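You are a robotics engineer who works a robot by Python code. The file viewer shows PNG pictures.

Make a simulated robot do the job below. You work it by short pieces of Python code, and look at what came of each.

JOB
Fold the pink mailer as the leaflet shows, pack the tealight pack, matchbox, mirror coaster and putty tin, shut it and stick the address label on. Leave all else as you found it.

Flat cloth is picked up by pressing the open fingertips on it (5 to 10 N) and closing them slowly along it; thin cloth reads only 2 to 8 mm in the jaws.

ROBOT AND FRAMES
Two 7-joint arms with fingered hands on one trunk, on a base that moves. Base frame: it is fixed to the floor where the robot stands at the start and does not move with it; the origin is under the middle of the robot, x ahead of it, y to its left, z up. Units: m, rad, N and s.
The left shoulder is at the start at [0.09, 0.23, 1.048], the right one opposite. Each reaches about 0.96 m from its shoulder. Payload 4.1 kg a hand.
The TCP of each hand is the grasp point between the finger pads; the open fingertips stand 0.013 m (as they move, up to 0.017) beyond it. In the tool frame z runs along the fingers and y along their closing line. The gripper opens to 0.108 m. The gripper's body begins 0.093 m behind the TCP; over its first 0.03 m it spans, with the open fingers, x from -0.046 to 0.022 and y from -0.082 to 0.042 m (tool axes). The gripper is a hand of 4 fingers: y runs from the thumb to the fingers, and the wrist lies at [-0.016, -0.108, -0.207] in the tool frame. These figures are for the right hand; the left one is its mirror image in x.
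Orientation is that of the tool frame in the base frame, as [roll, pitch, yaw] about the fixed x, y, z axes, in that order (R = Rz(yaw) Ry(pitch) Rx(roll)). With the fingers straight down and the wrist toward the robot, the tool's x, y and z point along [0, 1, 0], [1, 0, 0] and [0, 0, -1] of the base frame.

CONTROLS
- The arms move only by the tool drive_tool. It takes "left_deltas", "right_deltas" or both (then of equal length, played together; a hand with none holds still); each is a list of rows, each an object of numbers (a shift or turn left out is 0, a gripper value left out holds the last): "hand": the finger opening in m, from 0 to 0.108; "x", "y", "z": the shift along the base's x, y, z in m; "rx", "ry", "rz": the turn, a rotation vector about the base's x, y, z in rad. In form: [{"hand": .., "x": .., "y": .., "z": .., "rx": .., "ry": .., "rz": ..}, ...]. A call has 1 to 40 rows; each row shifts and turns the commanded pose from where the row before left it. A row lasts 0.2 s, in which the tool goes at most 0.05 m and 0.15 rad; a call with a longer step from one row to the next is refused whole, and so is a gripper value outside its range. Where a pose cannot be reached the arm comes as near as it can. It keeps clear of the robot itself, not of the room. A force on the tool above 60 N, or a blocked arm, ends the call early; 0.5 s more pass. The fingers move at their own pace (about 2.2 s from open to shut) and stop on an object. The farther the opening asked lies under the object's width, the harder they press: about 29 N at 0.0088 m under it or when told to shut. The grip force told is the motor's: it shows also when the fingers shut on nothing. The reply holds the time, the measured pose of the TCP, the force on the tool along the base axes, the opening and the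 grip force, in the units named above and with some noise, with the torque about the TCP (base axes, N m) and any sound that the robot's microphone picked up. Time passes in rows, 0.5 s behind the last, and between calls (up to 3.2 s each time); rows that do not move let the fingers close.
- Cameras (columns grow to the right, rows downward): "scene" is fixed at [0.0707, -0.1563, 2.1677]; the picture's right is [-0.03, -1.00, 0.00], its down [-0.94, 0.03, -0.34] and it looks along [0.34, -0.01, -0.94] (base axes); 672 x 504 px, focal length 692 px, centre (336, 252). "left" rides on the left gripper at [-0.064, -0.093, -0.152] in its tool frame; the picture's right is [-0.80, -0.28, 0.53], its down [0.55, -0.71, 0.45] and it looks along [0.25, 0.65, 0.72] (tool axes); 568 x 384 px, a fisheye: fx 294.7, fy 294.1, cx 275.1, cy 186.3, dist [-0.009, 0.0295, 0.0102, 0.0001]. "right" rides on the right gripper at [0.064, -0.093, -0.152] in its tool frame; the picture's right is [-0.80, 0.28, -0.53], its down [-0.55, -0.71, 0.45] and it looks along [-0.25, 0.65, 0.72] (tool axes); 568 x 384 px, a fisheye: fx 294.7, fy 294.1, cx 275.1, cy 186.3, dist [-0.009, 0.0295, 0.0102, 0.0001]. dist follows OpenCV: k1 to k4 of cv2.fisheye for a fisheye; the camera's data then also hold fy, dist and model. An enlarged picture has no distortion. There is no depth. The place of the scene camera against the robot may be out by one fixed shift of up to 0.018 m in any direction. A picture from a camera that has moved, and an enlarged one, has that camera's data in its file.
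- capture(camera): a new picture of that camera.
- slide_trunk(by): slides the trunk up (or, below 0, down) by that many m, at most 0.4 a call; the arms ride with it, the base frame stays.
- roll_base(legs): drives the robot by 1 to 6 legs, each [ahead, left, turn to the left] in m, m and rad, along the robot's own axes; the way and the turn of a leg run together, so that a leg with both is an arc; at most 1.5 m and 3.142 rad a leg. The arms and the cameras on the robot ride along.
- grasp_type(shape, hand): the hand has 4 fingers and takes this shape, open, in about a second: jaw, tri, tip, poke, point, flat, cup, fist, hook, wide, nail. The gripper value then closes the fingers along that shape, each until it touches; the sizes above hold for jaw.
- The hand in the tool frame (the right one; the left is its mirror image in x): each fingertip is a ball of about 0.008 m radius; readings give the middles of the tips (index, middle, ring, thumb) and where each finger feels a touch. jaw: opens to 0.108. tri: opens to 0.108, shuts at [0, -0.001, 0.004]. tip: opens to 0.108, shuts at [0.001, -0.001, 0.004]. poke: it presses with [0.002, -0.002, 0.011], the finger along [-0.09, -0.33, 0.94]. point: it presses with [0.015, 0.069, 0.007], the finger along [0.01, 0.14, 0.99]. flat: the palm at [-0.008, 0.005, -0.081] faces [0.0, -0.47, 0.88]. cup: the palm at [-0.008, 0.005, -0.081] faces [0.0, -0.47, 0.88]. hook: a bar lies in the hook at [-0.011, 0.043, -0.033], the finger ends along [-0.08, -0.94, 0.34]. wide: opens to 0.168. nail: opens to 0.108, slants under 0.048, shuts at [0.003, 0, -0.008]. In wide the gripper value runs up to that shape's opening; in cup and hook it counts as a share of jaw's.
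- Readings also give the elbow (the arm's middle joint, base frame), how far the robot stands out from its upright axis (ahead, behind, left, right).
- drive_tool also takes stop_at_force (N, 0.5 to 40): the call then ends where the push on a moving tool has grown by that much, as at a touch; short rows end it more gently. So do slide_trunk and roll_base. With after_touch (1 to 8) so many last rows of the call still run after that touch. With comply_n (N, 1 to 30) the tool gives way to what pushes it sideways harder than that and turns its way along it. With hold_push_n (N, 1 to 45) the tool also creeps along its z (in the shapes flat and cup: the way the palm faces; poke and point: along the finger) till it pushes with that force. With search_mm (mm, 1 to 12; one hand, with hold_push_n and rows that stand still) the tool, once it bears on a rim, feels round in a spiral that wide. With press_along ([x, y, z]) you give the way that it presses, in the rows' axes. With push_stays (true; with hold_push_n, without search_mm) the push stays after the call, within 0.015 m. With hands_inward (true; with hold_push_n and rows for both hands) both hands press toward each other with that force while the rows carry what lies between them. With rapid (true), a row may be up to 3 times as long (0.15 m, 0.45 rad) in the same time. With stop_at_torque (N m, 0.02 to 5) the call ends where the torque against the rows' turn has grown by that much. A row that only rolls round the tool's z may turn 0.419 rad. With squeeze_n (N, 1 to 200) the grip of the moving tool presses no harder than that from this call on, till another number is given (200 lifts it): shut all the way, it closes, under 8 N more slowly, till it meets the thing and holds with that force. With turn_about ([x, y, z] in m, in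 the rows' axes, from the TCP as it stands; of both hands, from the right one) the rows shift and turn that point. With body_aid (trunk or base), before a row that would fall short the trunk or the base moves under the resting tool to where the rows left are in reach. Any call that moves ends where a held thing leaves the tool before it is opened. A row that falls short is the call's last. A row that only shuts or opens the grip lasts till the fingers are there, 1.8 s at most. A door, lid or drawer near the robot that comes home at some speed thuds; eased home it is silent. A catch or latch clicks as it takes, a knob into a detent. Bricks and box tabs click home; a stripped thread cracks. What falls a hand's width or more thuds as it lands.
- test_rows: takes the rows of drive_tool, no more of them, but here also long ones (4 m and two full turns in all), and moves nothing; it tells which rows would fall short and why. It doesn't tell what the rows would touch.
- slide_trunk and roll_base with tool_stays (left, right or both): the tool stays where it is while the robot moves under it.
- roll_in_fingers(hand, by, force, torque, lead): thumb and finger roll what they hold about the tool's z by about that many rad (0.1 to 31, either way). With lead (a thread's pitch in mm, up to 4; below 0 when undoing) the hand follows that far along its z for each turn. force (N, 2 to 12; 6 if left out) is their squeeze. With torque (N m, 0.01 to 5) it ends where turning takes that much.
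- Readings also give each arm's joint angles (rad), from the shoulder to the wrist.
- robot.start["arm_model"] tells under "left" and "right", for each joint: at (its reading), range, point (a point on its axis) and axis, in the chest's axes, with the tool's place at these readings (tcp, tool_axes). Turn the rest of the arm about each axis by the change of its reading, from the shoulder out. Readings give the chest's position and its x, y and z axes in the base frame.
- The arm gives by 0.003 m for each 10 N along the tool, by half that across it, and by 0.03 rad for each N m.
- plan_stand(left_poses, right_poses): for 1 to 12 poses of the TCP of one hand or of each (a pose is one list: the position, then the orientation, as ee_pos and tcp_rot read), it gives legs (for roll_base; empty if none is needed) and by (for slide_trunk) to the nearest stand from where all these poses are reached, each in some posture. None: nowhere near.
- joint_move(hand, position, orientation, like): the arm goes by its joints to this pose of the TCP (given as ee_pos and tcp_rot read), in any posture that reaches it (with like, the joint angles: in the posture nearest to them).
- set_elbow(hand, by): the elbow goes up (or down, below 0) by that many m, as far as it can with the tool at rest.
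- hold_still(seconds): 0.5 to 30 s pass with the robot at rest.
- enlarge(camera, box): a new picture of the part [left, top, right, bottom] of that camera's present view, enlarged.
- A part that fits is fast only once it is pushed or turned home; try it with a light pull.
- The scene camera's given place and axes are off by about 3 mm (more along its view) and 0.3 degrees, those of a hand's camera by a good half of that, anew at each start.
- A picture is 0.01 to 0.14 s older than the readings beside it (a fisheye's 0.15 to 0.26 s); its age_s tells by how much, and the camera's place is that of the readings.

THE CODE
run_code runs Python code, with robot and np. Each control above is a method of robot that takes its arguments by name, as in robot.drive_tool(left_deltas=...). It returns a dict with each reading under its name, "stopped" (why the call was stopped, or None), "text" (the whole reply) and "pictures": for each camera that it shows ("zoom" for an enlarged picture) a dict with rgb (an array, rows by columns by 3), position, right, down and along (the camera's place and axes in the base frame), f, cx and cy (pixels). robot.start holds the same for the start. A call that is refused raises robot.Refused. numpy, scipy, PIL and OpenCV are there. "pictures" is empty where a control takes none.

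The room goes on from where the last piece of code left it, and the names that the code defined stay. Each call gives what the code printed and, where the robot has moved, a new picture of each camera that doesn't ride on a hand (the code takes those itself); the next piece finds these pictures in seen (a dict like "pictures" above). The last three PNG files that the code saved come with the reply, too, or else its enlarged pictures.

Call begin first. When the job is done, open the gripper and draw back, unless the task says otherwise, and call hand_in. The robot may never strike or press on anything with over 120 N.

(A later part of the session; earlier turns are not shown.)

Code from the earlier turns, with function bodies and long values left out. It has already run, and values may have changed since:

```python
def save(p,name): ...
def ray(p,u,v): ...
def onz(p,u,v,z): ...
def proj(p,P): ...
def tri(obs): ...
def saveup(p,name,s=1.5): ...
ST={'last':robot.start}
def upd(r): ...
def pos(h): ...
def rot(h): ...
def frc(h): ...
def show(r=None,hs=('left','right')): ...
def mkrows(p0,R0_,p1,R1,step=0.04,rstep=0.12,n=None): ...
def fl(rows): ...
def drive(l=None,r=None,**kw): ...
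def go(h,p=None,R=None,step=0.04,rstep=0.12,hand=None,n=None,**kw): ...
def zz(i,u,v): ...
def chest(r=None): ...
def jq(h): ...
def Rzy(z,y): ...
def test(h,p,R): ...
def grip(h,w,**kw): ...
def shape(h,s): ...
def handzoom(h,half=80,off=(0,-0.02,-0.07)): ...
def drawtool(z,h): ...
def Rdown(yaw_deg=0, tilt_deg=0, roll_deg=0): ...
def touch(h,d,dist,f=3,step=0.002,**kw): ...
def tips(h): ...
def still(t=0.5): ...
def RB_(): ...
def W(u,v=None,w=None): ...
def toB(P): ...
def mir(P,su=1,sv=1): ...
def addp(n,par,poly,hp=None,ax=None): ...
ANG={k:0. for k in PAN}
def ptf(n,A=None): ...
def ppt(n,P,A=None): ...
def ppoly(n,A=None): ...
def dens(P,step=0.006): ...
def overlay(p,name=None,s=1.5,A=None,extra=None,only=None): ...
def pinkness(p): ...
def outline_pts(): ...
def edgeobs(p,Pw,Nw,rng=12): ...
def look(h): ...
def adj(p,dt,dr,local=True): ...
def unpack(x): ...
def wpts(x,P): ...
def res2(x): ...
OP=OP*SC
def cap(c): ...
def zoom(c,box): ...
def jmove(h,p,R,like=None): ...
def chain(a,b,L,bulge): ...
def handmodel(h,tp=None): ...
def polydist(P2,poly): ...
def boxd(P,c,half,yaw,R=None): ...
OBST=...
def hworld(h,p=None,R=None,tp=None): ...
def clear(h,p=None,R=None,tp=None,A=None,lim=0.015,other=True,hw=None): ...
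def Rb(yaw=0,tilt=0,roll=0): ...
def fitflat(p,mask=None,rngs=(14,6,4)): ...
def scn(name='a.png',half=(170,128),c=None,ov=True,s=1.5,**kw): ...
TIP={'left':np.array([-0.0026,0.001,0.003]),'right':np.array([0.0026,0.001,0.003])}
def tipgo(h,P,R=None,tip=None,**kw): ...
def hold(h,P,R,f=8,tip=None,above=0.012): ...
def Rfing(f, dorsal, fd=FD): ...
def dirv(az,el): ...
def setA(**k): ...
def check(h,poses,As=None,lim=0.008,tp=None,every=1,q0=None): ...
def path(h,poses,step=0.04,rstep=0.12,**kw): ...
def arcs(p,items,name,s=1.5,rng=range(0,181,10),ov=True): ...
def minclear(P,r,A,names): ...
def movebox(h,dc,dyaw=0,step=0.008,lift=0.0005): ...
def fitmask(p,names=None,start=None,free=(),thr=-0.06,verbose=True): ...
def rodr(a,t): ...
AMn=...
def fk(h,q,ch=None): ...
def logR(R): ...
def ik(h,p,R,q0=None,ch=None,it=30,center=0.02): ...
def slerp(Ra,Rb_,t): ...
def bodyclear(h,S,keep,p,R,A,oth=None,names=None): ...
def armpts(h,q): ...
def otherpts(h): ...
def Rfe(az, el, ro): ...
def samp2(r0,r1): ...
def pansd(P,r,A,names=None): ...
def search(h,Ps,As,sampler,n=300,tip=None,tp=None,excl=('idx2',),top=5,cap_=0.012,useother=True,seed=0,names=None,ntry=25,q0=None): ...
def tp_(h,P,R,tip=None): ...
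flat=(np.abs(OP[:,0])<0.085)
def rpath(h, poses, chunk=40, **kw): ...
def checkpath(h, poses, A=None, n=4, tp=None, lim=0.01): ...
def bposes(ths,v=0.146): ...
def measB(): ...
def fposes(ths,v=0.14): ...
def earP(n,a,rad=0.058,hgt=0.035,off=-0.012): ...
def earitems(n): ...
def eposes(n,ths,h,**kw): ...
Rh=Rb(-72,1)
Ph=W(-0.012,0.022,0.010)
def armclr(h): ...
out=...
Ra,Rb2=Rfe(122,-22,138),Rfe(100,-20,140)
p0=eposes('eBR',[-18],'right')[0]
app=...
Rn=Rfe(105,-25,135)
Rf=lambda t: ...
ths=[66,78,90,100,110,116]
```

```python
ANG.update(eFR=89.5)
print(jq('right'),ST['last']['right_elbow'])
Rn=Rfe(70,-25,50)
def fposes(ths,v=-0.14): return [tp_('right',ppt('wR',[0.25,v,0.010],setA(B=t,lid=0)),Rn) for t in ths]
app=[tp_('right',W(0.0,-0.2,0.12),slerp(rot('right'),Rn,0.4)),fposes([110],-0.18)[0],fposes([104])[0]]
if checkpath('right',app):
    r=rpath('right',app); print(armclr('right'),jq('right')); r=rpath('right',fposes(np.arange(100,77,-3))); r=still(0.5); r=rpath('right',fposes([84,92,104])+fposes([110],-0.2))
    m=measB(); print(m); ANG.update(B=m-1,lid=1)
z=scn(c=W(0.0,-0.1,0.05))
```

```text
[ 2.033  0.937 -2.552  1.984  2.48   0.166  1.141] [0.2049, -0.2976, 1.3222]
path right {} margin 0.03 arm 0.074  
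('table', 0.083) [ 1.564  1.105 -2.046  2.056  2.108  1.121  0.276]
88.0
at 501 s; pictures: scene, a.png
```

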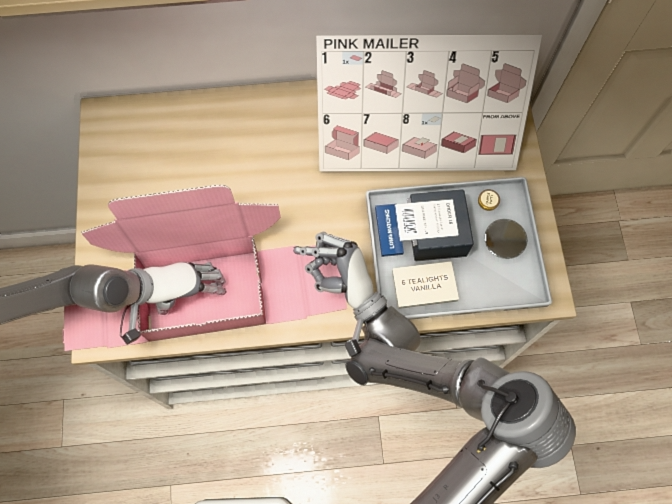

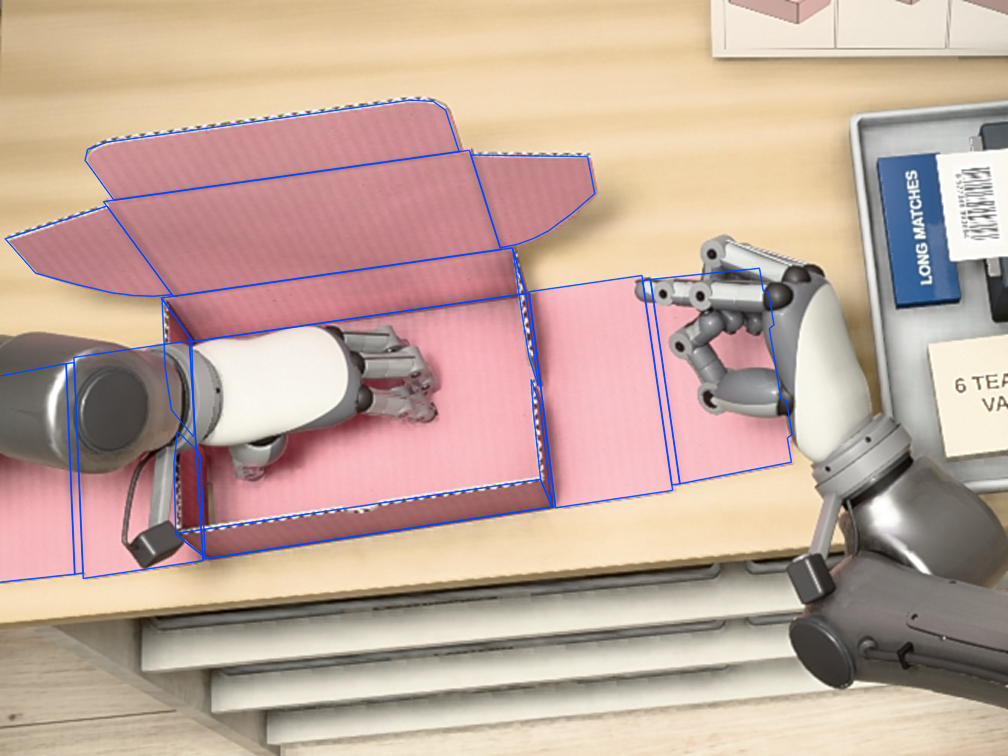

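```python
def bestik(h,poses,ch=None,n=30,seed=0,top=3,verbose=True):
    rs=np.random.RandomState(seed); rg=AMn[h][5]; out=[]
    for k in range(n):
        q=jq(h) if k==0 else np.array([rs.uniform(0,2),rs.uniform(0.3,1.8),rs.uniform(-1.8,0),rs.uniform(1,2.2),rs.uniform(-2.5,2.5),rs.uniform(-1.3,1.3),rs.uniform(-2.5,2.5)])
        mg=9;ok=True;q1=None;am=1
        for p,R in poses:
            q,ep,er=ik(h,p,R,q,ch,it=50 if q1 is None else 30); ok&=ep<0.002 and er<0.02
            if not ok: break
            if q1 is None: q1=q.copy()
            mg=min(mg,np.minimum(q-rg[:,0],rg[:,1]-q).min()); pts=fk(h,q,ch)[2]
            Pa=np.array([pts[3]+(pts[5]-pts[3])*t for t in np.linspace(0,1,7)]); am=min(am,min((f(Pa)-0.06).min() for f in OBST.values()))
        if ok: out.append((min(mg,0.7)+min(am-0.08,0)*8,mg,am,q1,q.copy()))
    out.sort(key=lambda a:-a[0]); res_=[]
    for o in out:
        if all(np.abs(o[3]-r_[3]).max()>1.2 for r_ in res_): res_.append(o)
    if verbose:
        for o in res_[:top]: print('  mg %.2f arm %.3f'%o[1:3],np.round(o[3],2),np.round(o[4],2))
    return res_
def chs(dx=0,dy=0,dz=0): c,A=chest(); return c+[dx,dy,dz],A
seq=[tp_('right',W(-0.01,-0.295,0.008),Rfe(90,-38,180)),tp_('right',W(-0.01,-0.25,0.05),Rfe(90,-20,170)),tp_('right',W(-0.01,-0.19,0.07),Rfe(90,-15,150)),tp_('right',W(-0.01,-0.13,0.065),Rfe(90,-15,140))]
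print(chest()[0],ST['last']['trunk travel left (down, up)'])
for d in [(0,0,0),(0,0,0.15),(0.05,0,0.25),(0,-0.1,0.15),(0.05,-0.05,0.15)]:
    print(d); bestik('right',seq,chs(*d),n=20)
```

```text
[-0.177   0.0983  1.1178] [-0.622, 0.318]
(0, 0, 0)
  mg 0.71 arm 0.131 [ 1.55  1.05 -1.85  1.26 -1.28  1.17 -1.27] [ 1.34  1.18 -1.53  1.72 -1.62  0.53 -1.14]
  mg 0.42 arm 0.131 [ 1.36  1.1  -1.5   1.68  1.56 -1.33  2.31] [ 1.01  1.15 -1.19  2.09  0.97 -0.8   2.48]
  mg 0.03 arm 0.122 [ 1.15 -0.21  1.02  1.29 -0.92 -1.9   0.87] [ 1.91 -0.37  2.24  1.75 -0.89 -1.5   0.03]
(0, 0, 0.15)
  mg 0.79 arm 0.131 [ 1.09  0.9  -1.37  1.07 -1.67  1.21 -1.28] [ 0.89  0.98 -1.22  1.53 -1.86  0.53 -1.25]
  mg 0.64 arm 0.131 [ 1.09  0.93 -1.44  1.5   1.34 -1.21  2.29] [ 0.67  0.92 -1.06  1.87  0.75 -0.75  2.31]
  mg 0.03 arm 0.131 [ 0.9  -0.19  0.87  1.14 -0.69 -1.68  1.04] [ 0.54 -0.37  0.52  1.74  0.08 -1.66  0.89]
(0.05, 0, 0.25)
  mg 0.80 arm 0.131 [ 0.92  0.85 -1.35  1.08 -1.79  1.08 -1.23] [ 0.69  0.91 -1.18  1.5  -2.06  0.44 -1.22]
  mg 0.64 arm 0.131 [ 0.92  0.88 -1.46  1.5   1.17 -1.09  2.36] [ 0.43  0.79 -1.    1.79  0.56 -0.68  2.24]
  mg 0.06 arm 0.131 [ 0.66 -0.2   0.71  1.17 -0.54 -1.57  1.1 ] [ 0.27 -0.31  0.35  1.72  0.22 -1.46  0.89]
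(0, -0.1, 0.15)
  mg 0.75 arm 0.131 [ 1.17  0.76 -1.45  1.1  -1.68  1.22 -1.09] [ 1.03  0.81 -1.31  1.54 -2.11  0.61 -0.89]
  mg 0.54 arm 0.131 [ 1.15  0.79 -1.47  1.52  1.31 -1.25  2.47] [ 0.69  0.68 -1.04  1.83  0.6  -0.92  2.4 ]
  mg 0.03 arm 0.131 [ 0.93 -0.36  0.85  1.15 -0.78 -1.66  1.16] [ 0.38 -0.24  0.    1.74  0.18 -1.5   1.31]
(0.05, -0.05, 0.15)
  mg 0.68 arm 0.131 [ 1.08  0.93 -1.37  1.32 -1.76  1.23 -1.05] [ 0.89  0.95 -1.2   1.74 -2.18  0.64 -0.89]
  mg 0.50 arm 0.131 [ 1.06  0.95 -1.44  1.73  1.25 -1.25  2.5 ] [ 0.55  0.82 -0.99  2.01  0.57 -0.92  2.4 ]
at 501 s; pictures: none, as the robot has not moved
```

```python
r=go('right',W(-0.03,-0.30,0.25)); r=go('left',pos('left')+[0,0,0.012])
r=upd(robot.slide_trunk(by=0.15,tool_stays='both')); show(r); print(jq('left'),jq('right'))
r=upd(robot.set_elbow(hand='left',by=-0.15)); print(jq('left'),r['left_elbow'])
r=hold('left',Ph,Rh,f=14,above=0.01)
Rs=Rfe(90,-38,180); p,R=tp_('right',W(-0.01,-0.305,0.2),Rs)
b=bestik('right',[(p,R),seq[0]]); like=[o[3] for o in b if o[3][4]>0 and o[3][1]>0.3][0]
r=jmove('right',p,R,like); show(r,['right']); print(jq('right'),armclr('right'))
print(clear('right',*tp_('right',W(-0.01,-0.298,0.011),Rs),lim=0.04))
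```

```text
t 507.2 stopped: None
  left p [0.4533, 0.1241, 0.838] rpy [3.117, 0.002, 0.432] F [0.8, -0.1, 0.7] w 0.1051 gf 0.0
  right p [0.4758, -0.1992, 1.072] rpy [1.864, -0.774, 2.455] F [-0.3, 0.1, -0.2] w 0.0002 gf 0.0
[ 1.426  0.656 -2.08   1.408 -0.471  0.124  2.056] [ 1.342  1.306 -2.149  1.899  1.658  1.199  0.613]
[ 0.906  0.611 -1.061  1.29  -1.723  0.789  2.632] [0.2067, 0.4889, 1.0948]
t 513.3 stopped: None
  left p [0.4534, 0.1237, 0.834] rpy [3.109, -0.007, 0.441] F [-2.0, 1.8, 13.9] w 0.1026 gf 0.0
  > left_touch: [-, [0.0094, 0.0634, 0.0128], -, [0.0073, -0.0619, 0.0089]]
  mg 0.75 arm 0.131 [ 1.59  1.1  -1.82  1.26 -1.27  1.25 -1.29] [ 1.27  0.9  -1.77  1.07 -1.4   1.03 -1.29]
  mg 0.69 arm 0.131 [ 1.53  1.13 -1.64  1.68  1.68 -1.3   2.27] [ 1.22  0.94 -1.66  1.51  1.45 -1.08  2.32]
  mg 0.08 arm 0.131 [ 1.24 -0.18  1.08  1.28 -1.   -1.93  0.82] [ 1.04 -0.25  1.18  1.11 -0.92 -1.56  0.94]
t 516.5 stopped: None
  right p [0.4943, -0.2013, 1.0261] rpy [-2.565, 0.001, 0.125] F [0.3, -0.3, 0.5] w 0.0002 gf 0.0
  > left_touch: [-, [0.0104, 0.0624, 0.0119], -, [0.0068, -0.0597, 0.0087]]
[ 1.518  1.145 -1.611  1.7    1.672 -1.316  2.286] ('box', 0.25)
{'tray': (5, 'mid0'), 'disp': (37, 'palm'), 'label': (19, 'palm'), 'table': (5, 'idx2'), 'iR': (13, 'idx2')}
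at 517 s; pictures: scene
```

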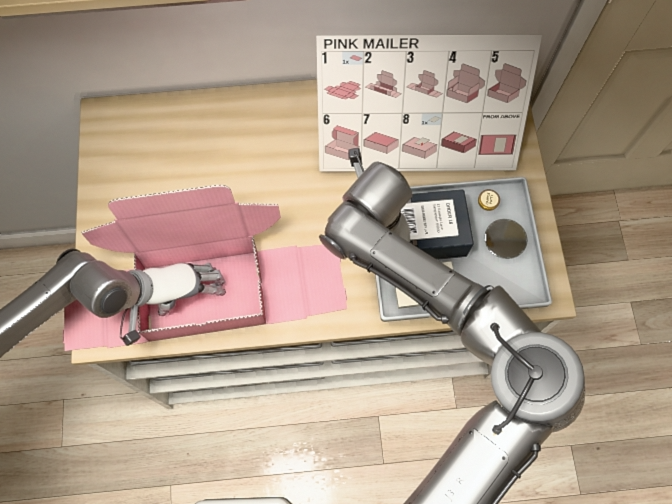

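```python
Rs=Rfe(90,-46,180)
print(clear('right',*tp_('right',W(-0.005,-0.293,0.010),Rs),lim=0.04))
r=tipgo('right',W(-0.005,-0.293,0.06),Rs); r=tipgo('right',W(-0.005,-0.293,0.02),Rs,step=0.015); print(toB(tips('right'))[0])
r=touch('right',[0,0,-1],0.02,f=2,step=0.001); show(r,['right']); print(toB(tips('right'))[0],ST['last']['right_fingertips'][0])
still()
def handzoom2(h,P,half=60,name='b.png',ov=True,s=1.5):
    p=cap(h); c=proj(p,P)[0]; x0=np.clip(c[0]-half,0,568-2*half); y0=np.clip(c[1]-half*0.7,0,384-1.4*half)
    z=zoom(h,[x0,y0,x0+2*half,y0+1.4*half]); overlay(z,name,s) if ov else saveup(z,name,s); return z
z=handzoom2('right',tips('right')[0],70)
```

```text
{'tray': (12, 'mid0'), 'label': (23, 'palm'), 'table': (4, 'idx2'), 'iR': (8, 'idx2')}
[-0.0038 -0.2887  0.0222]
t 523.8 stopped: stopped in row 18 (right hand): the force on the tool changed by as much as was asked; the commanded pose now lies on the row's line, as far along as the tool got
  right p [0.499, -0.1864, 0.8302] rpy [-2.712, 0.001, 0.128] F [0.9, 0.5, 1.4] w 0.0002 gf 0.0
  > left_touch: [-, [0.01, 0.0631, 0.0114], -, [0.0047, -0.0658, 0.0089]]
  > right_touch: [[0.0059, 0.0017, 0.0105], -, -, -]
[-0.0028 -0.2887  0.0061] [0.0031, -0.0021, 0.0026]
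at 524 s; pictures: scene, b.png
```

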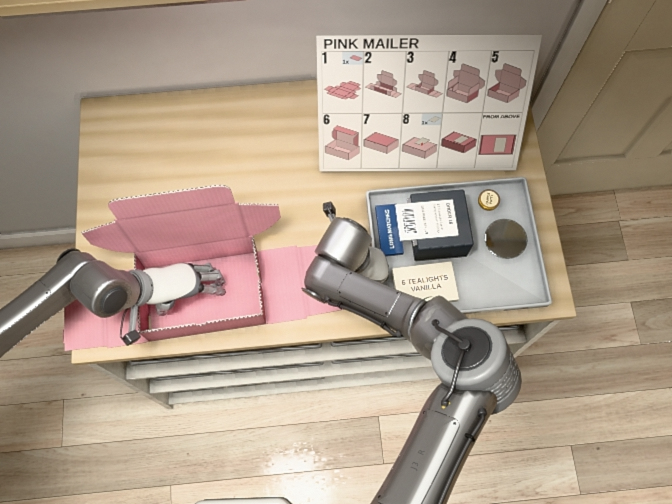

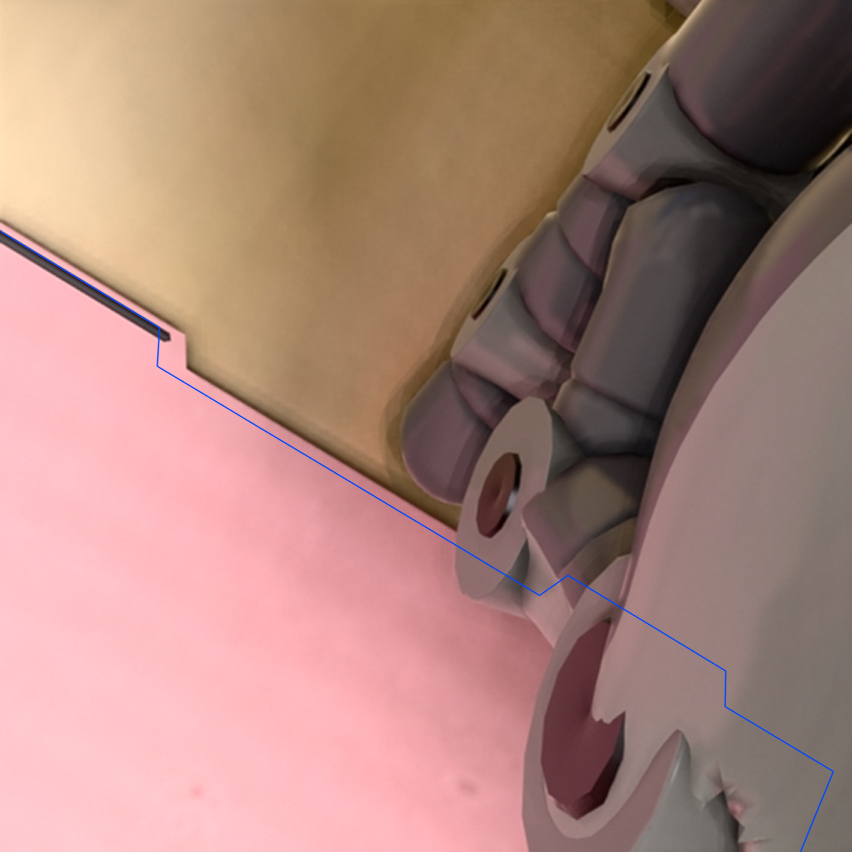

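```python
ev=RB_()@np.array([0,1,0.])
r=drive(r=[dict(x=ev[0]*0.001,y=ev[1]*0.001,z=-0.0001)]*16,stop_at_force=5); show(r,['right']); print(toB(tips('right'))[0]); r=still(); print(r['right_mean force'])
z=handzoom2('right',tips('right')[0],70)
```

```text
t 526.0 stopped: stopped in row 6 (right hand): the force on the tool changed by as much as was asked; the commanded pose now lies on the row's line, as far along as the tool got
  right p [0.498, -0.1851, 0.8321] rpy [-2.714, -0.002, 0.123] F [0.5, -0.5, 2.8] w 0.0002 gf 0.1
  > left_touch: [-, [0.0109, 0.0631, 0.0117], -, [0.0044, -0.0659, 0.0092]]
  > right_touch: [[0.0051, 0.0051, 0.0125], -, -, -]
[-0.0048 -0.2888  0.0069]
[0.37, -0.57, 4.46]
at 527 s; pictures: scene, b.png
```

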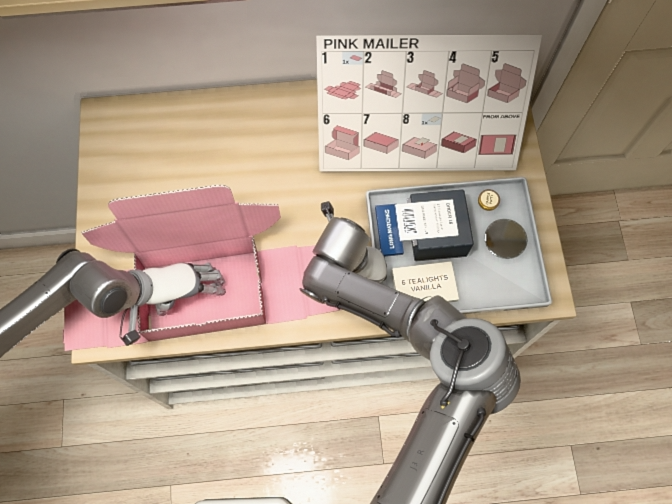

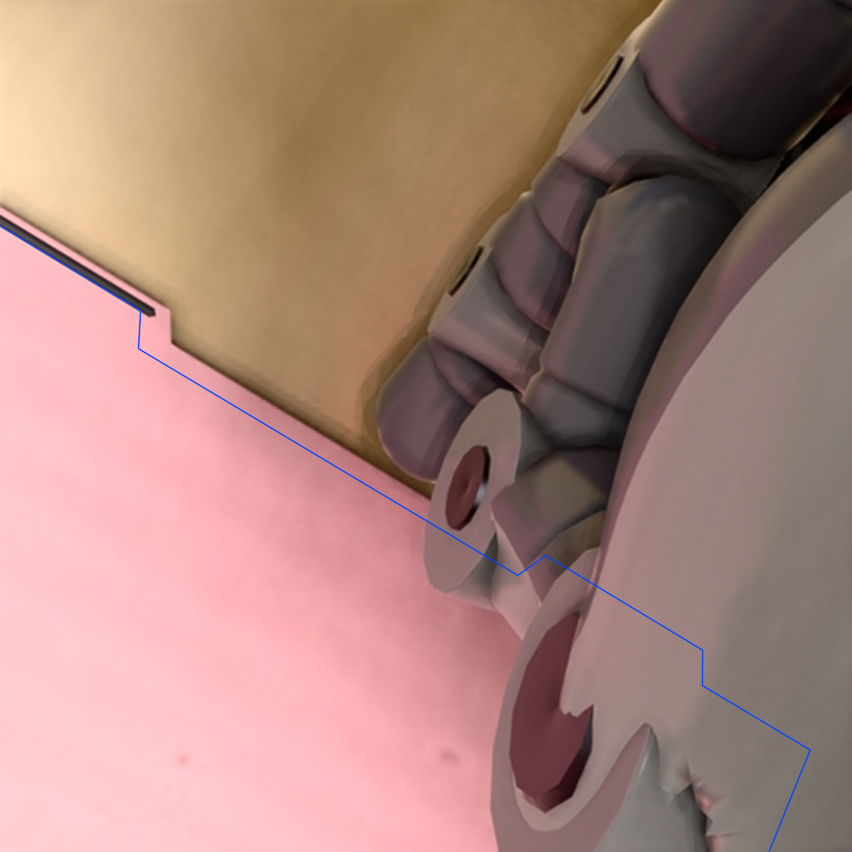

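```python
for k in range(4):
    r=drive(r=[dict(x=ev[0]*0.001,y=ev[1]*0.001)]*4+[{'z':0}]*2,hold_push_n=2.5,press_along=[0,0,-1]); print(toB(tips('right'))[0],r['right_mean force'],r.get('right_touch'))
    if r['right_mean force'][1]<-3.5: break
z=handzoom2('right',tips('right')[0],70)
```

```text
[-0.0055 -0.291   0.007 ] [0.07, -1.01, 4.79] [[0.0054, 0.0074, 0.0131], None, None, None]
[-0.0053 -0.2827  0.0084] [1.19, -3.62, 3.91] [[-0.0009, 0.0025, 0.0117], None, None, None]
at 530 s; pictures: scene, b.png
```

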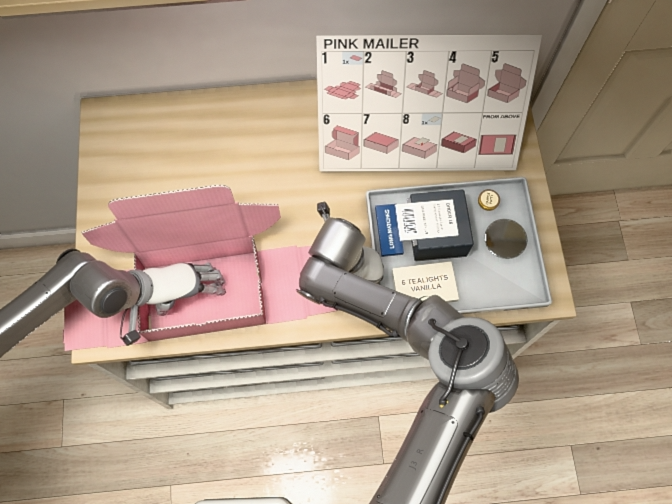

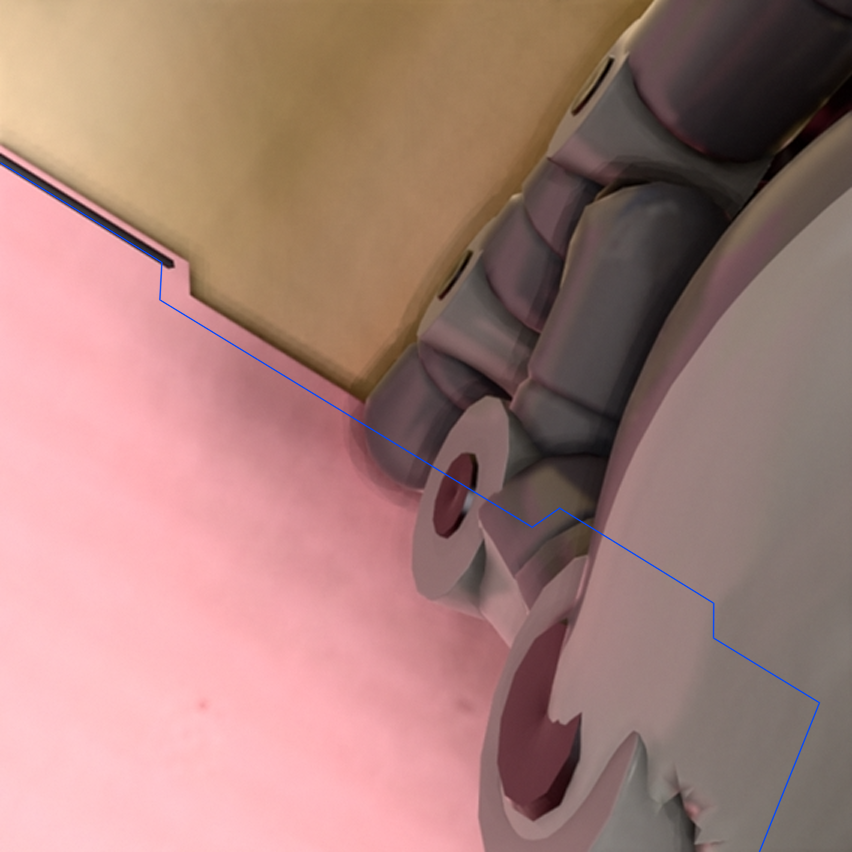

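```python
r=go('right',pos('right')-ev*0.006+[0,0,0.004],n=2); r=go('right',pos('right')+[0,0,0.16])
r=go('left',pos('left')+[0,0,0.13],step=0.02)
ps=[(W(-0.03,0.33,0.15),Rb(-75,20))]
if checkpath('left',ps): r=path('left',ps)
r=shape('left','poke')
fitflat(cap('scene'),flat&(np.abs(OP[:,1])>0.2),rngs=(6,4))
# holder pose search
S_,nm_=handmodel('right'); keep=nm_!='idx2'; rs=np.random.RandomState(1); best=[]
for k in range(1500):
    u=rs.uniform(-0.02,0.03);v=rs.uniform(-0.06,-0.03);hd=rs.uniform(20,100);tl=rs.uniform(5,25);ro=rs.uniform(-8,8)
    R=Rb(hd,tl,ro); p=W(u,v,0.0065)-R@TIP['right']; m=bodyclear('right',S_,keep,p,R,ANG,names=['F','eFR','eBR','B','lid','wR','T']); vm=(toB(S_[:,:3]@R.T+p)[:,1]+S_[:,3]).max()
    best.append((min(m,0.012)*3-vm,m,vm,u,v,hd,tl,ro))
best.sort(reverse=True); print(np.array(best[:6]))
```

```text
path left {} margin 0.22 arm 0.100  
fit [0.4686 0.1035 0.1256] 74 0.23911465737799473
[[ 0.0703  0.0133 -0.0343  0.0128 -0.05   21.7286 12.3802  7.5549]
 [ 0.0697  0.0132 -0.0337  0.0134 -0.0497 32.11   17.7074  5.5646]
 [ 0.0695  0.0126 -0.0335  0.0163 -0.0507 32.7577 22.2864  1.7655]
 [ 0.0677  0.0117 -0.0325  0.0252 -0.0559 31.1421 21.1478 -1.6372]
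 [ 0.067   0.0131 -0.031   0.0155 -0.0502 25.8752 16.5947  3.7363]
 [ 0.0666  0.0085 -0.0411  0.0209 -0.0559 22.4511 14.2467  7.3705]]
at 540 s; pictures: scene
```

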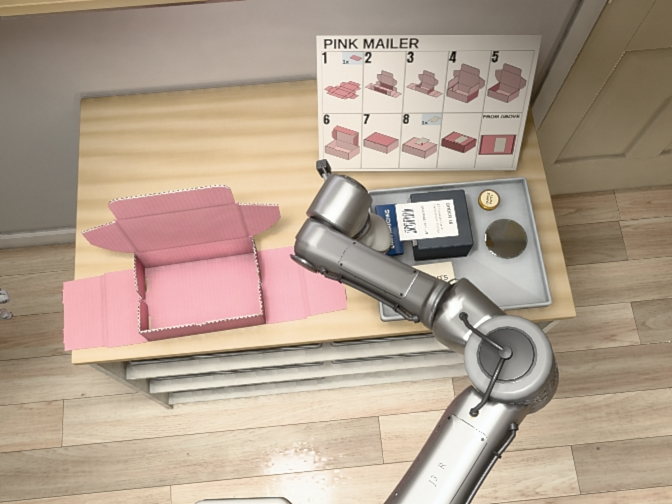

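```python
Rh=Rb(50,16); Pt=W(0.008,-0.042,0.0065)
ps=[tp_('right',W(-0.03,-0.27,0.2),slerp(rot('right'),Rh,0.5)),tp_('right',W(-0.04,-0.2,0.17),Rh),tp_('right',Pt+[0,0,0.12],Rh)]
ok=checkpath('right',ps+[tp_('right',Pt+[0,0,0.006],Rh)],lim=0.02)
if ok:
    r=path('right',ps); print(jq('right'),armclr('right')); r=hold('right',Pt,Rh,f=16,tip=TIP['right'])
    ths=np.linspace(0,88,6); As=[setA(oL=t) for t in ths]; Ps=[ppt('iL',[0.005,np.interp(t,[0,20],[0.272,0.262]),-0.012],A) for t,A in zip(ths,As)]
    out=search('left',Ps,As,samp2([(-110,-60),(-10,20),(-190,-60)],[(-100,-60),(-40,0),(-150,-40)]),n=600,ntry=50,top=6,cap_=0.008,excl=('idx2',))
```

```text
path right {'eFR': (8, 'th0', 3), 'table': (6, 'idx2', 3), 'base': (4, 'idx2', 3)} margin 0.42 arm 0.078  
[ 1.283  0.911 -1.7    1.808  0.527 -0.225  0.967] ('box', 0.144)
t 551.5 stopped: None
  right p [0.4831, 0.0601, 0.833] rpy [2.854, -0.003, 2.573] F [-0.4, -2.5, 15.7] w 0.0002 gf 0.0
  > right_touch: [[0.0054, 0.0037, 0.0119], -, -, -]
clear 0.008 margin 0.44 arm 0.078 True [ -96.   18. -119.  -87.   -7.  -73.] [ 0.23  0.83 -0.9   1.32  0.33  0.45  2.57]
clear 0.008 margin 0.60 arm 0.122 True [ -98.   20. -100.  -81.  -17.  -83.] [ 0.17  0.59 -0.66  1.08  0.19  0.73  2.37]
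clear 0.008 margin 0.44 arm 0.095 True [ -86.   18.  -69. -100.  -10. -149.] [ 0.25  0.25 -0.36  0.66  0.21  1.21  1.83]
clear 0.008 margin 0.37 arm 0.140 True [-101.   17. -119.  -82.   -5. -100.] [ 0.31  0.86 -1.    1.26  0.3   0.54  2.63]
clear 0.008 margin 0.46 arm 0.092 True [-88.  17. -65. -85.  -8. -92.] [ 0.33  0.24 -0.42  0.49  0.25  1.36  1.81]
clear 0.008 margin 0.40 arm 0.131 True [-105.   18.  -77.  -82.  -27. -124.] [ 0.39  0.37 -0.67  0.45  0.21  1.35  2.17]
at 551 s; pictures: scene
```

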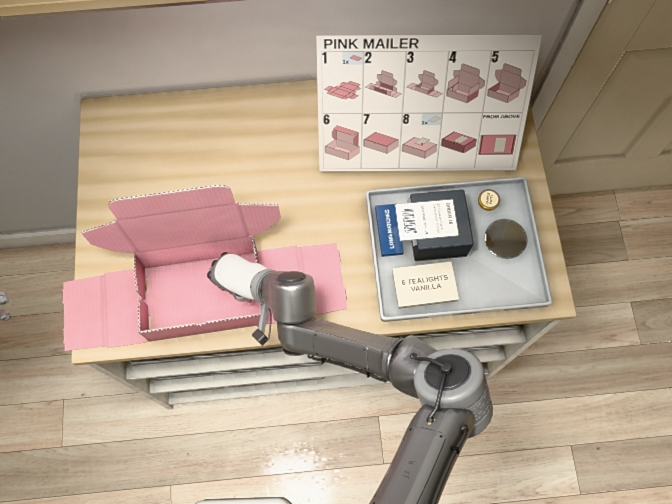

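```python
Ra,Rb2=Rfe(-95,12,-110),Rfe(-88,-15,-85)
def sposes(ths,h='left',sv=1,u=0.005,r0=0.273):
    s='L' if sv>0 else 'R'
    return [tp_(h,ppt('i'+s,[u,sv*np.interp(t,[4,24],[r0,0.258]),-0.012],setA(**{'o'+s:t-0.0})),slerp(Ra,Rb2,np.clip(t/88,0,1.1))) for t in ths]
app=[tp_('left',W(0.0,0.33,0.10),Ra),tp_('left',W(0.005,0.31,-0.018),Ra),tp_('left',W(0.005,0.273,-0.018),Ra)]
if checkpath('left',app):
    r=path('left',app[:2]); print(toB(tips('left'))[0],armclr('left'),jq('left')); r=path('left',app[2:],step=0.012); print(toB(tips('left'))[0],r['left_contact_force'])
    for a,b in [(0,28),(32,56)]:
        r=path('left',sposes(np.arange(a,b+1,4))); r=still(); print(b,r['stopped'],toB(tips('left'))[0],r['left_mean force'],r['right_mean force'])
    ANG.update(oL=52,sL=4,iL=4)
    z=scn(c=W(0,0.10,0.05),half=(120,90)); overlay(cap('right'),'b.png'); overlay(cap('left'),'c.png')
```

```text
path left {'table': (6, 'idx2', 2), 'iL': (9, 'idx2', 2)} margin 0.78 arm 0.146  
[ 0.0046  0.3082 -0.0179] ('box', 0.184) [ 0.133  0.738 -0.658  1.211  0.049  0.531  2.569]
[ 0.0064  0.2716 -0.0183] [-0.5, 1.1, 0.7]
28 None [0.0061 0.2482 0.0535] [-0.24, 0.37, -0.82] [-1.67, -1.51, 15.36]
56 None [0.0023 0.2079 0.1119] [-0.07, 0.62, -0.59] [-2.08, -1.57, 15.29]
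at 563 s; pictures: scene, a.png, b.png, c.png
```

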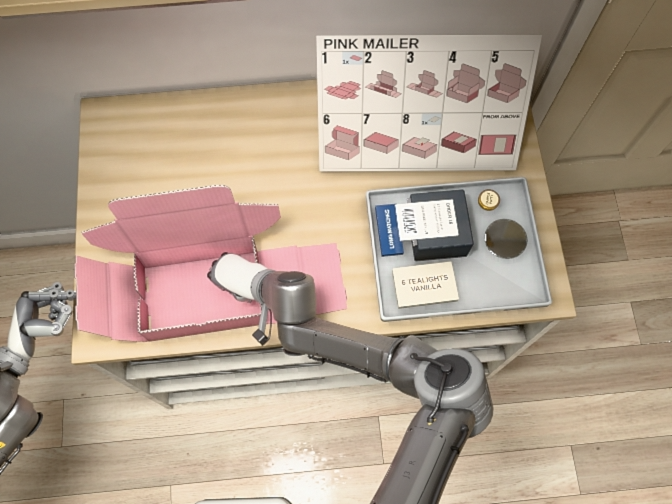

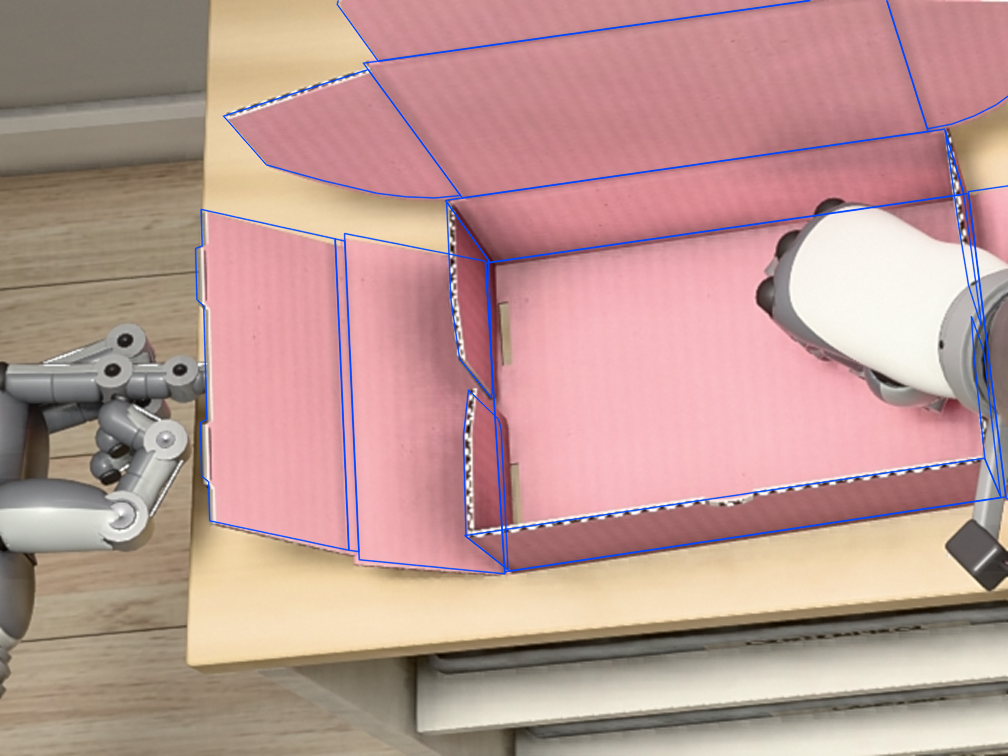

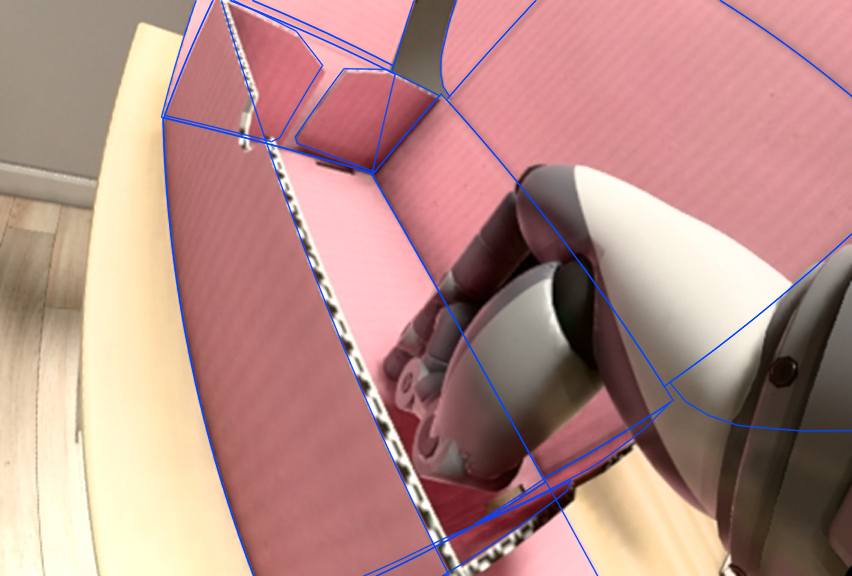

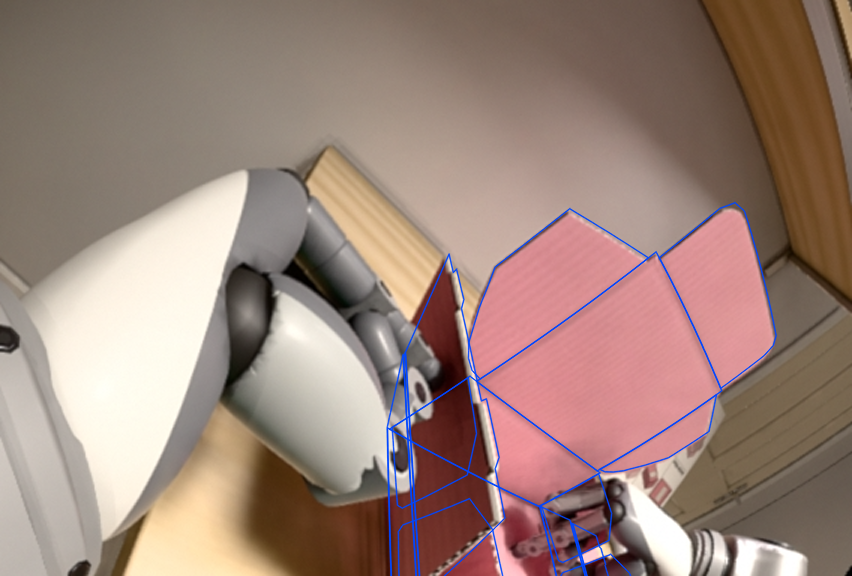

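```python
r=path('left',sposes(np.arange(60,97,4))); r=still(); print(r['stopped'],toB(tips('left'))[0],r['left_mean force'],r['right_mean force'])
ANG.update(oL=90,sL=6,iL=6)
z=scn(c=W(0,0.10,0.05),half=(100,75)); overlay(cap('left'),'c.png')
def rollA(phi,s='L',o=90):
    a=min(phi*0.5,10) if phi<20 else min(phi-10,90); return setA(**{'o'+s:o,'s'+s:a,'i'+s:phi-a})
phis=np.linspace(14,110,6); As=[rollA(p) for p in phis]; Ps=[ppt('iL',[0.005,0.258,-0.012],A) for A in As]
cur=np.array([-88,-16,-84])
def samp1(r1):
    R0_=rot(H_)
    def s(rs):
        b=np.array([rs.uniform(*x) for x in r1]); R1=Rfe(*b); return b,(lambda t:slerp(R0_,R1,t))
    return s
H_='left'
out=search('left',Ps,As,samp1([(-120,-50),(-75,-30),(-130,10)]),n=300,ntry=30,top=5,cap_=0.01)
```

```text
None [0.0031 0.1044 0.1406] [-0.11, 0.83, -0.59] [0.01, -1.51, 16.47]
clear 0.010 margin 0.51 arm 0.122 True [-60. -74. -80.] [ 0.09  0.38 -0.47  1.85 -0.19 -0.27  1.82]
clear 0.010 margin 0.57 arm 0.124 True [-94. -75. -95.] [ 0.09  0.38 -0.47  1.85 -0.19 -0.27  1.82]
clear 0.010 margin 0.58 arm 0.123 True [-77. -74. -81.] [ 0.09  0.38 -0.47  1.85 -0.19 -0.27  1.82]
clear 0.010 margin 0.43 arm 0.124 True [-103.  -73. -122.] [ 0.09  0.38 -0.47  1.85 -0.19 -0.27  1.82]
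clear 0.010 margin 0.56 arm 0.124 True [ -90.  -72. -101.] [ 0.09  0.38 -0.47  1.85 -0.19 -0.27  1.82]
at 566 s; pictures: scene, a.png, c.png
```

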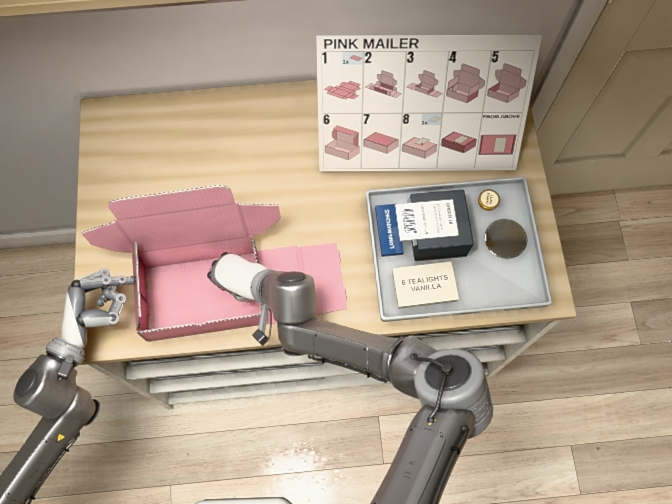

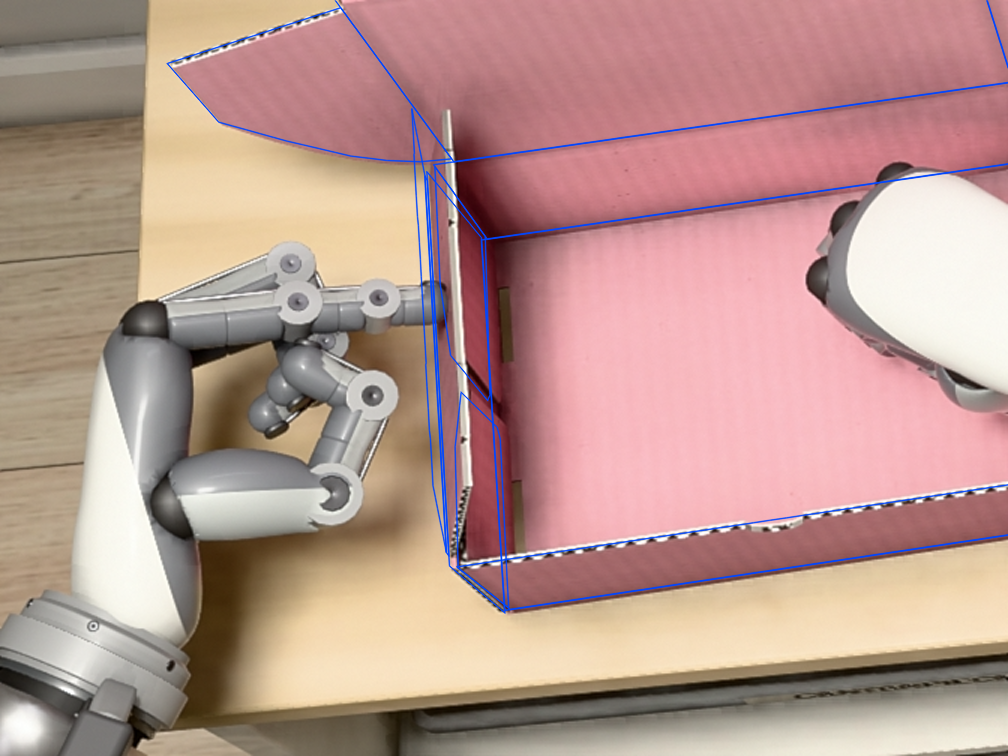

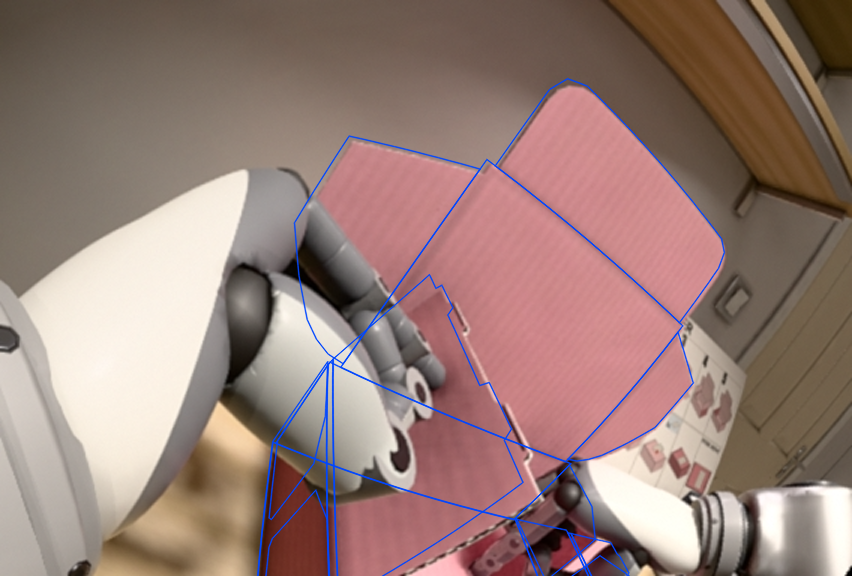

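```python
Ra,Rb2=rot('left'),Rfe(-85,-70,-85)
def rposes(phis,h='left',sv=1,u=0.005,rad=0.258):
    s='L' if sv>0 else 'R'
    return [tp_(h,ppt('i'+s,[u,sv*rad,-0.012],rollA(p,s)),slerp(Ra,Rb2,np.clip((p-14)/96,0,1.15))) for p in phis]
for a,b in [(20,50),(56,80),(86,104)]:
    r=path('left',rposes(np.arange(a,b+1,6))); r=still(); print(b,r['stopped'],toB(tips('left'))[0],r['left_mean force'],r['right_mean force'])
ANG.update(rollA(104))
z=scn(c=W(0,0.10,0.05),half=(100,75)); handzoom2('right',W(-0.03,0.1,0.08),110,'b.png'); handzoom2('left',W(-0.07,0.1,0.08),90,'c.png')
```

```text
50 None [-0.0026  0.0782  0.1294] [0.71, 1.5, 2.01] [-1.21, -1.66, 16.46]
80 None [0.0029 0.0589 0.0984] [-0.55, 0.18, 1.74] [0.18, -0.01, 16.87]
104 None [0.0073 0.0537 0.0772] [0.57, -0.34, 1.96] [3.69, 2.4, 16.38]
at 572 s; pictures: scene, a.png, b.png, c.png
```

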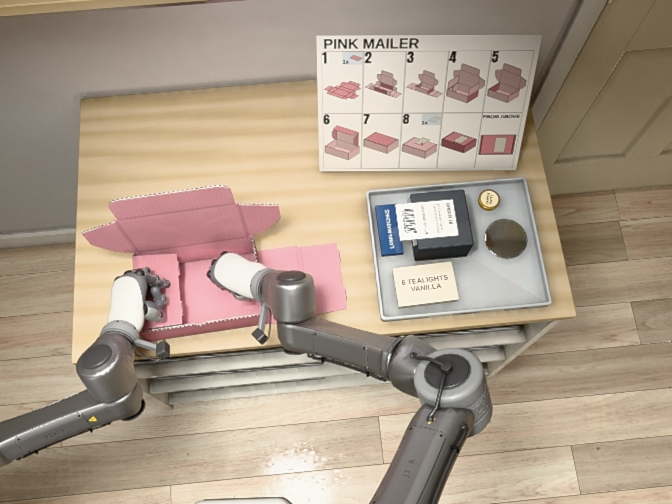

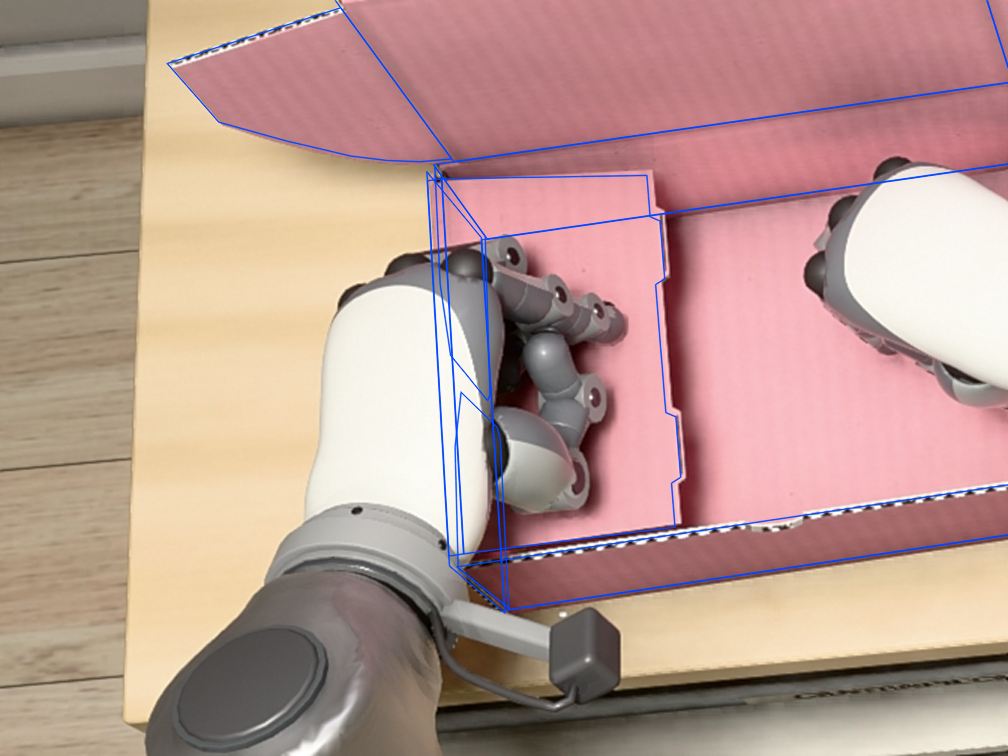

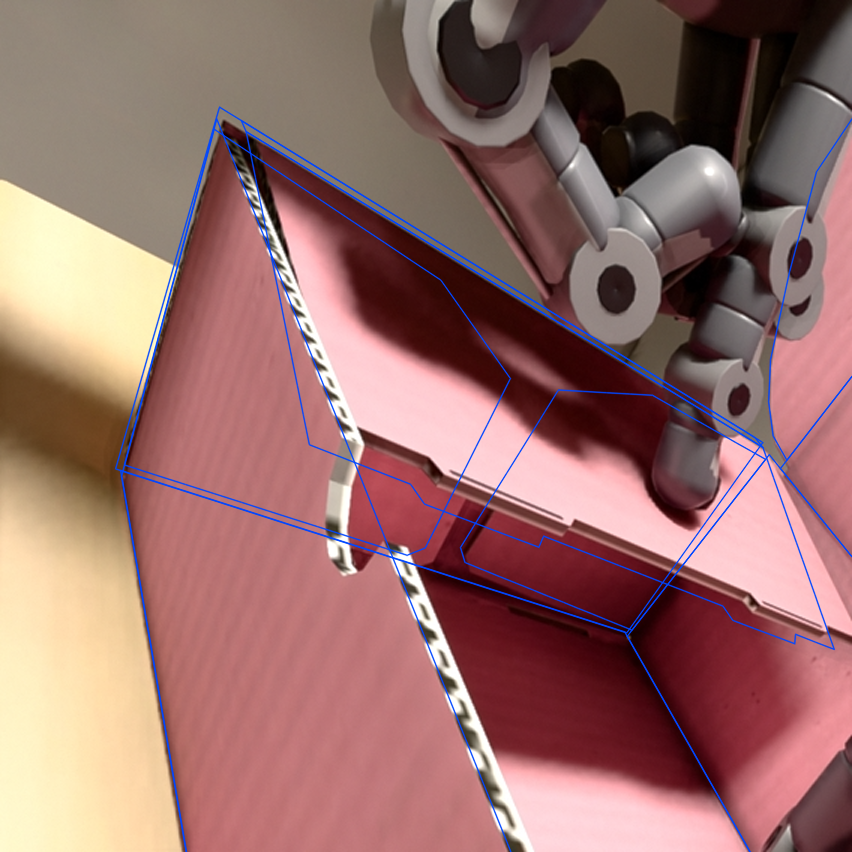

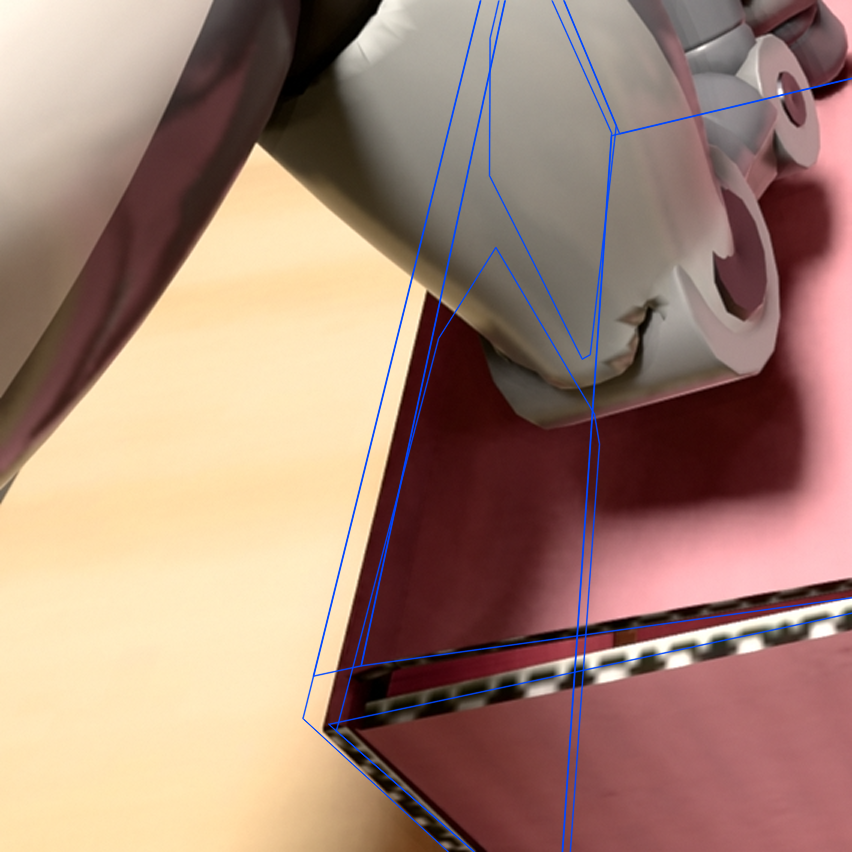

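```python
for a,b in [(110,122),(128,140)]:
    r=path('left',rposes(np.arange(a,b+1,6),rad=0.26)); r=still(); print(b,r['stopped'],toB(tips('left'))[0],r['left_mean force'],r['right_mean force'], clear('left',A=rollA(b),lim=0.006))
    ANG.update(rollA(b)); handzoom2('right',W(-0.03,0.1,0.07),110,'b.png' if b<130 else 'c.png')
z=scn(c=W(0,0.10,0.05),half=(100,75))
```

```text
122 None [0.0053 0.0588 0.0595] [0.58, -0.48, 0.96] [2.3, 5.29, 15.98] {'iL': (2, 'idx2')}
140 None [-0.0019  0.0609  0.0474] [2.44, -6.56, 10.41] [-3.21, 3.16, 16.42] {'F': (0, 'th0'), 'sL': (3, 'ring1'), 'iL': (3, 'ring1')}
at 576 s; pictures: scene, b.png, c.png, a.png
```

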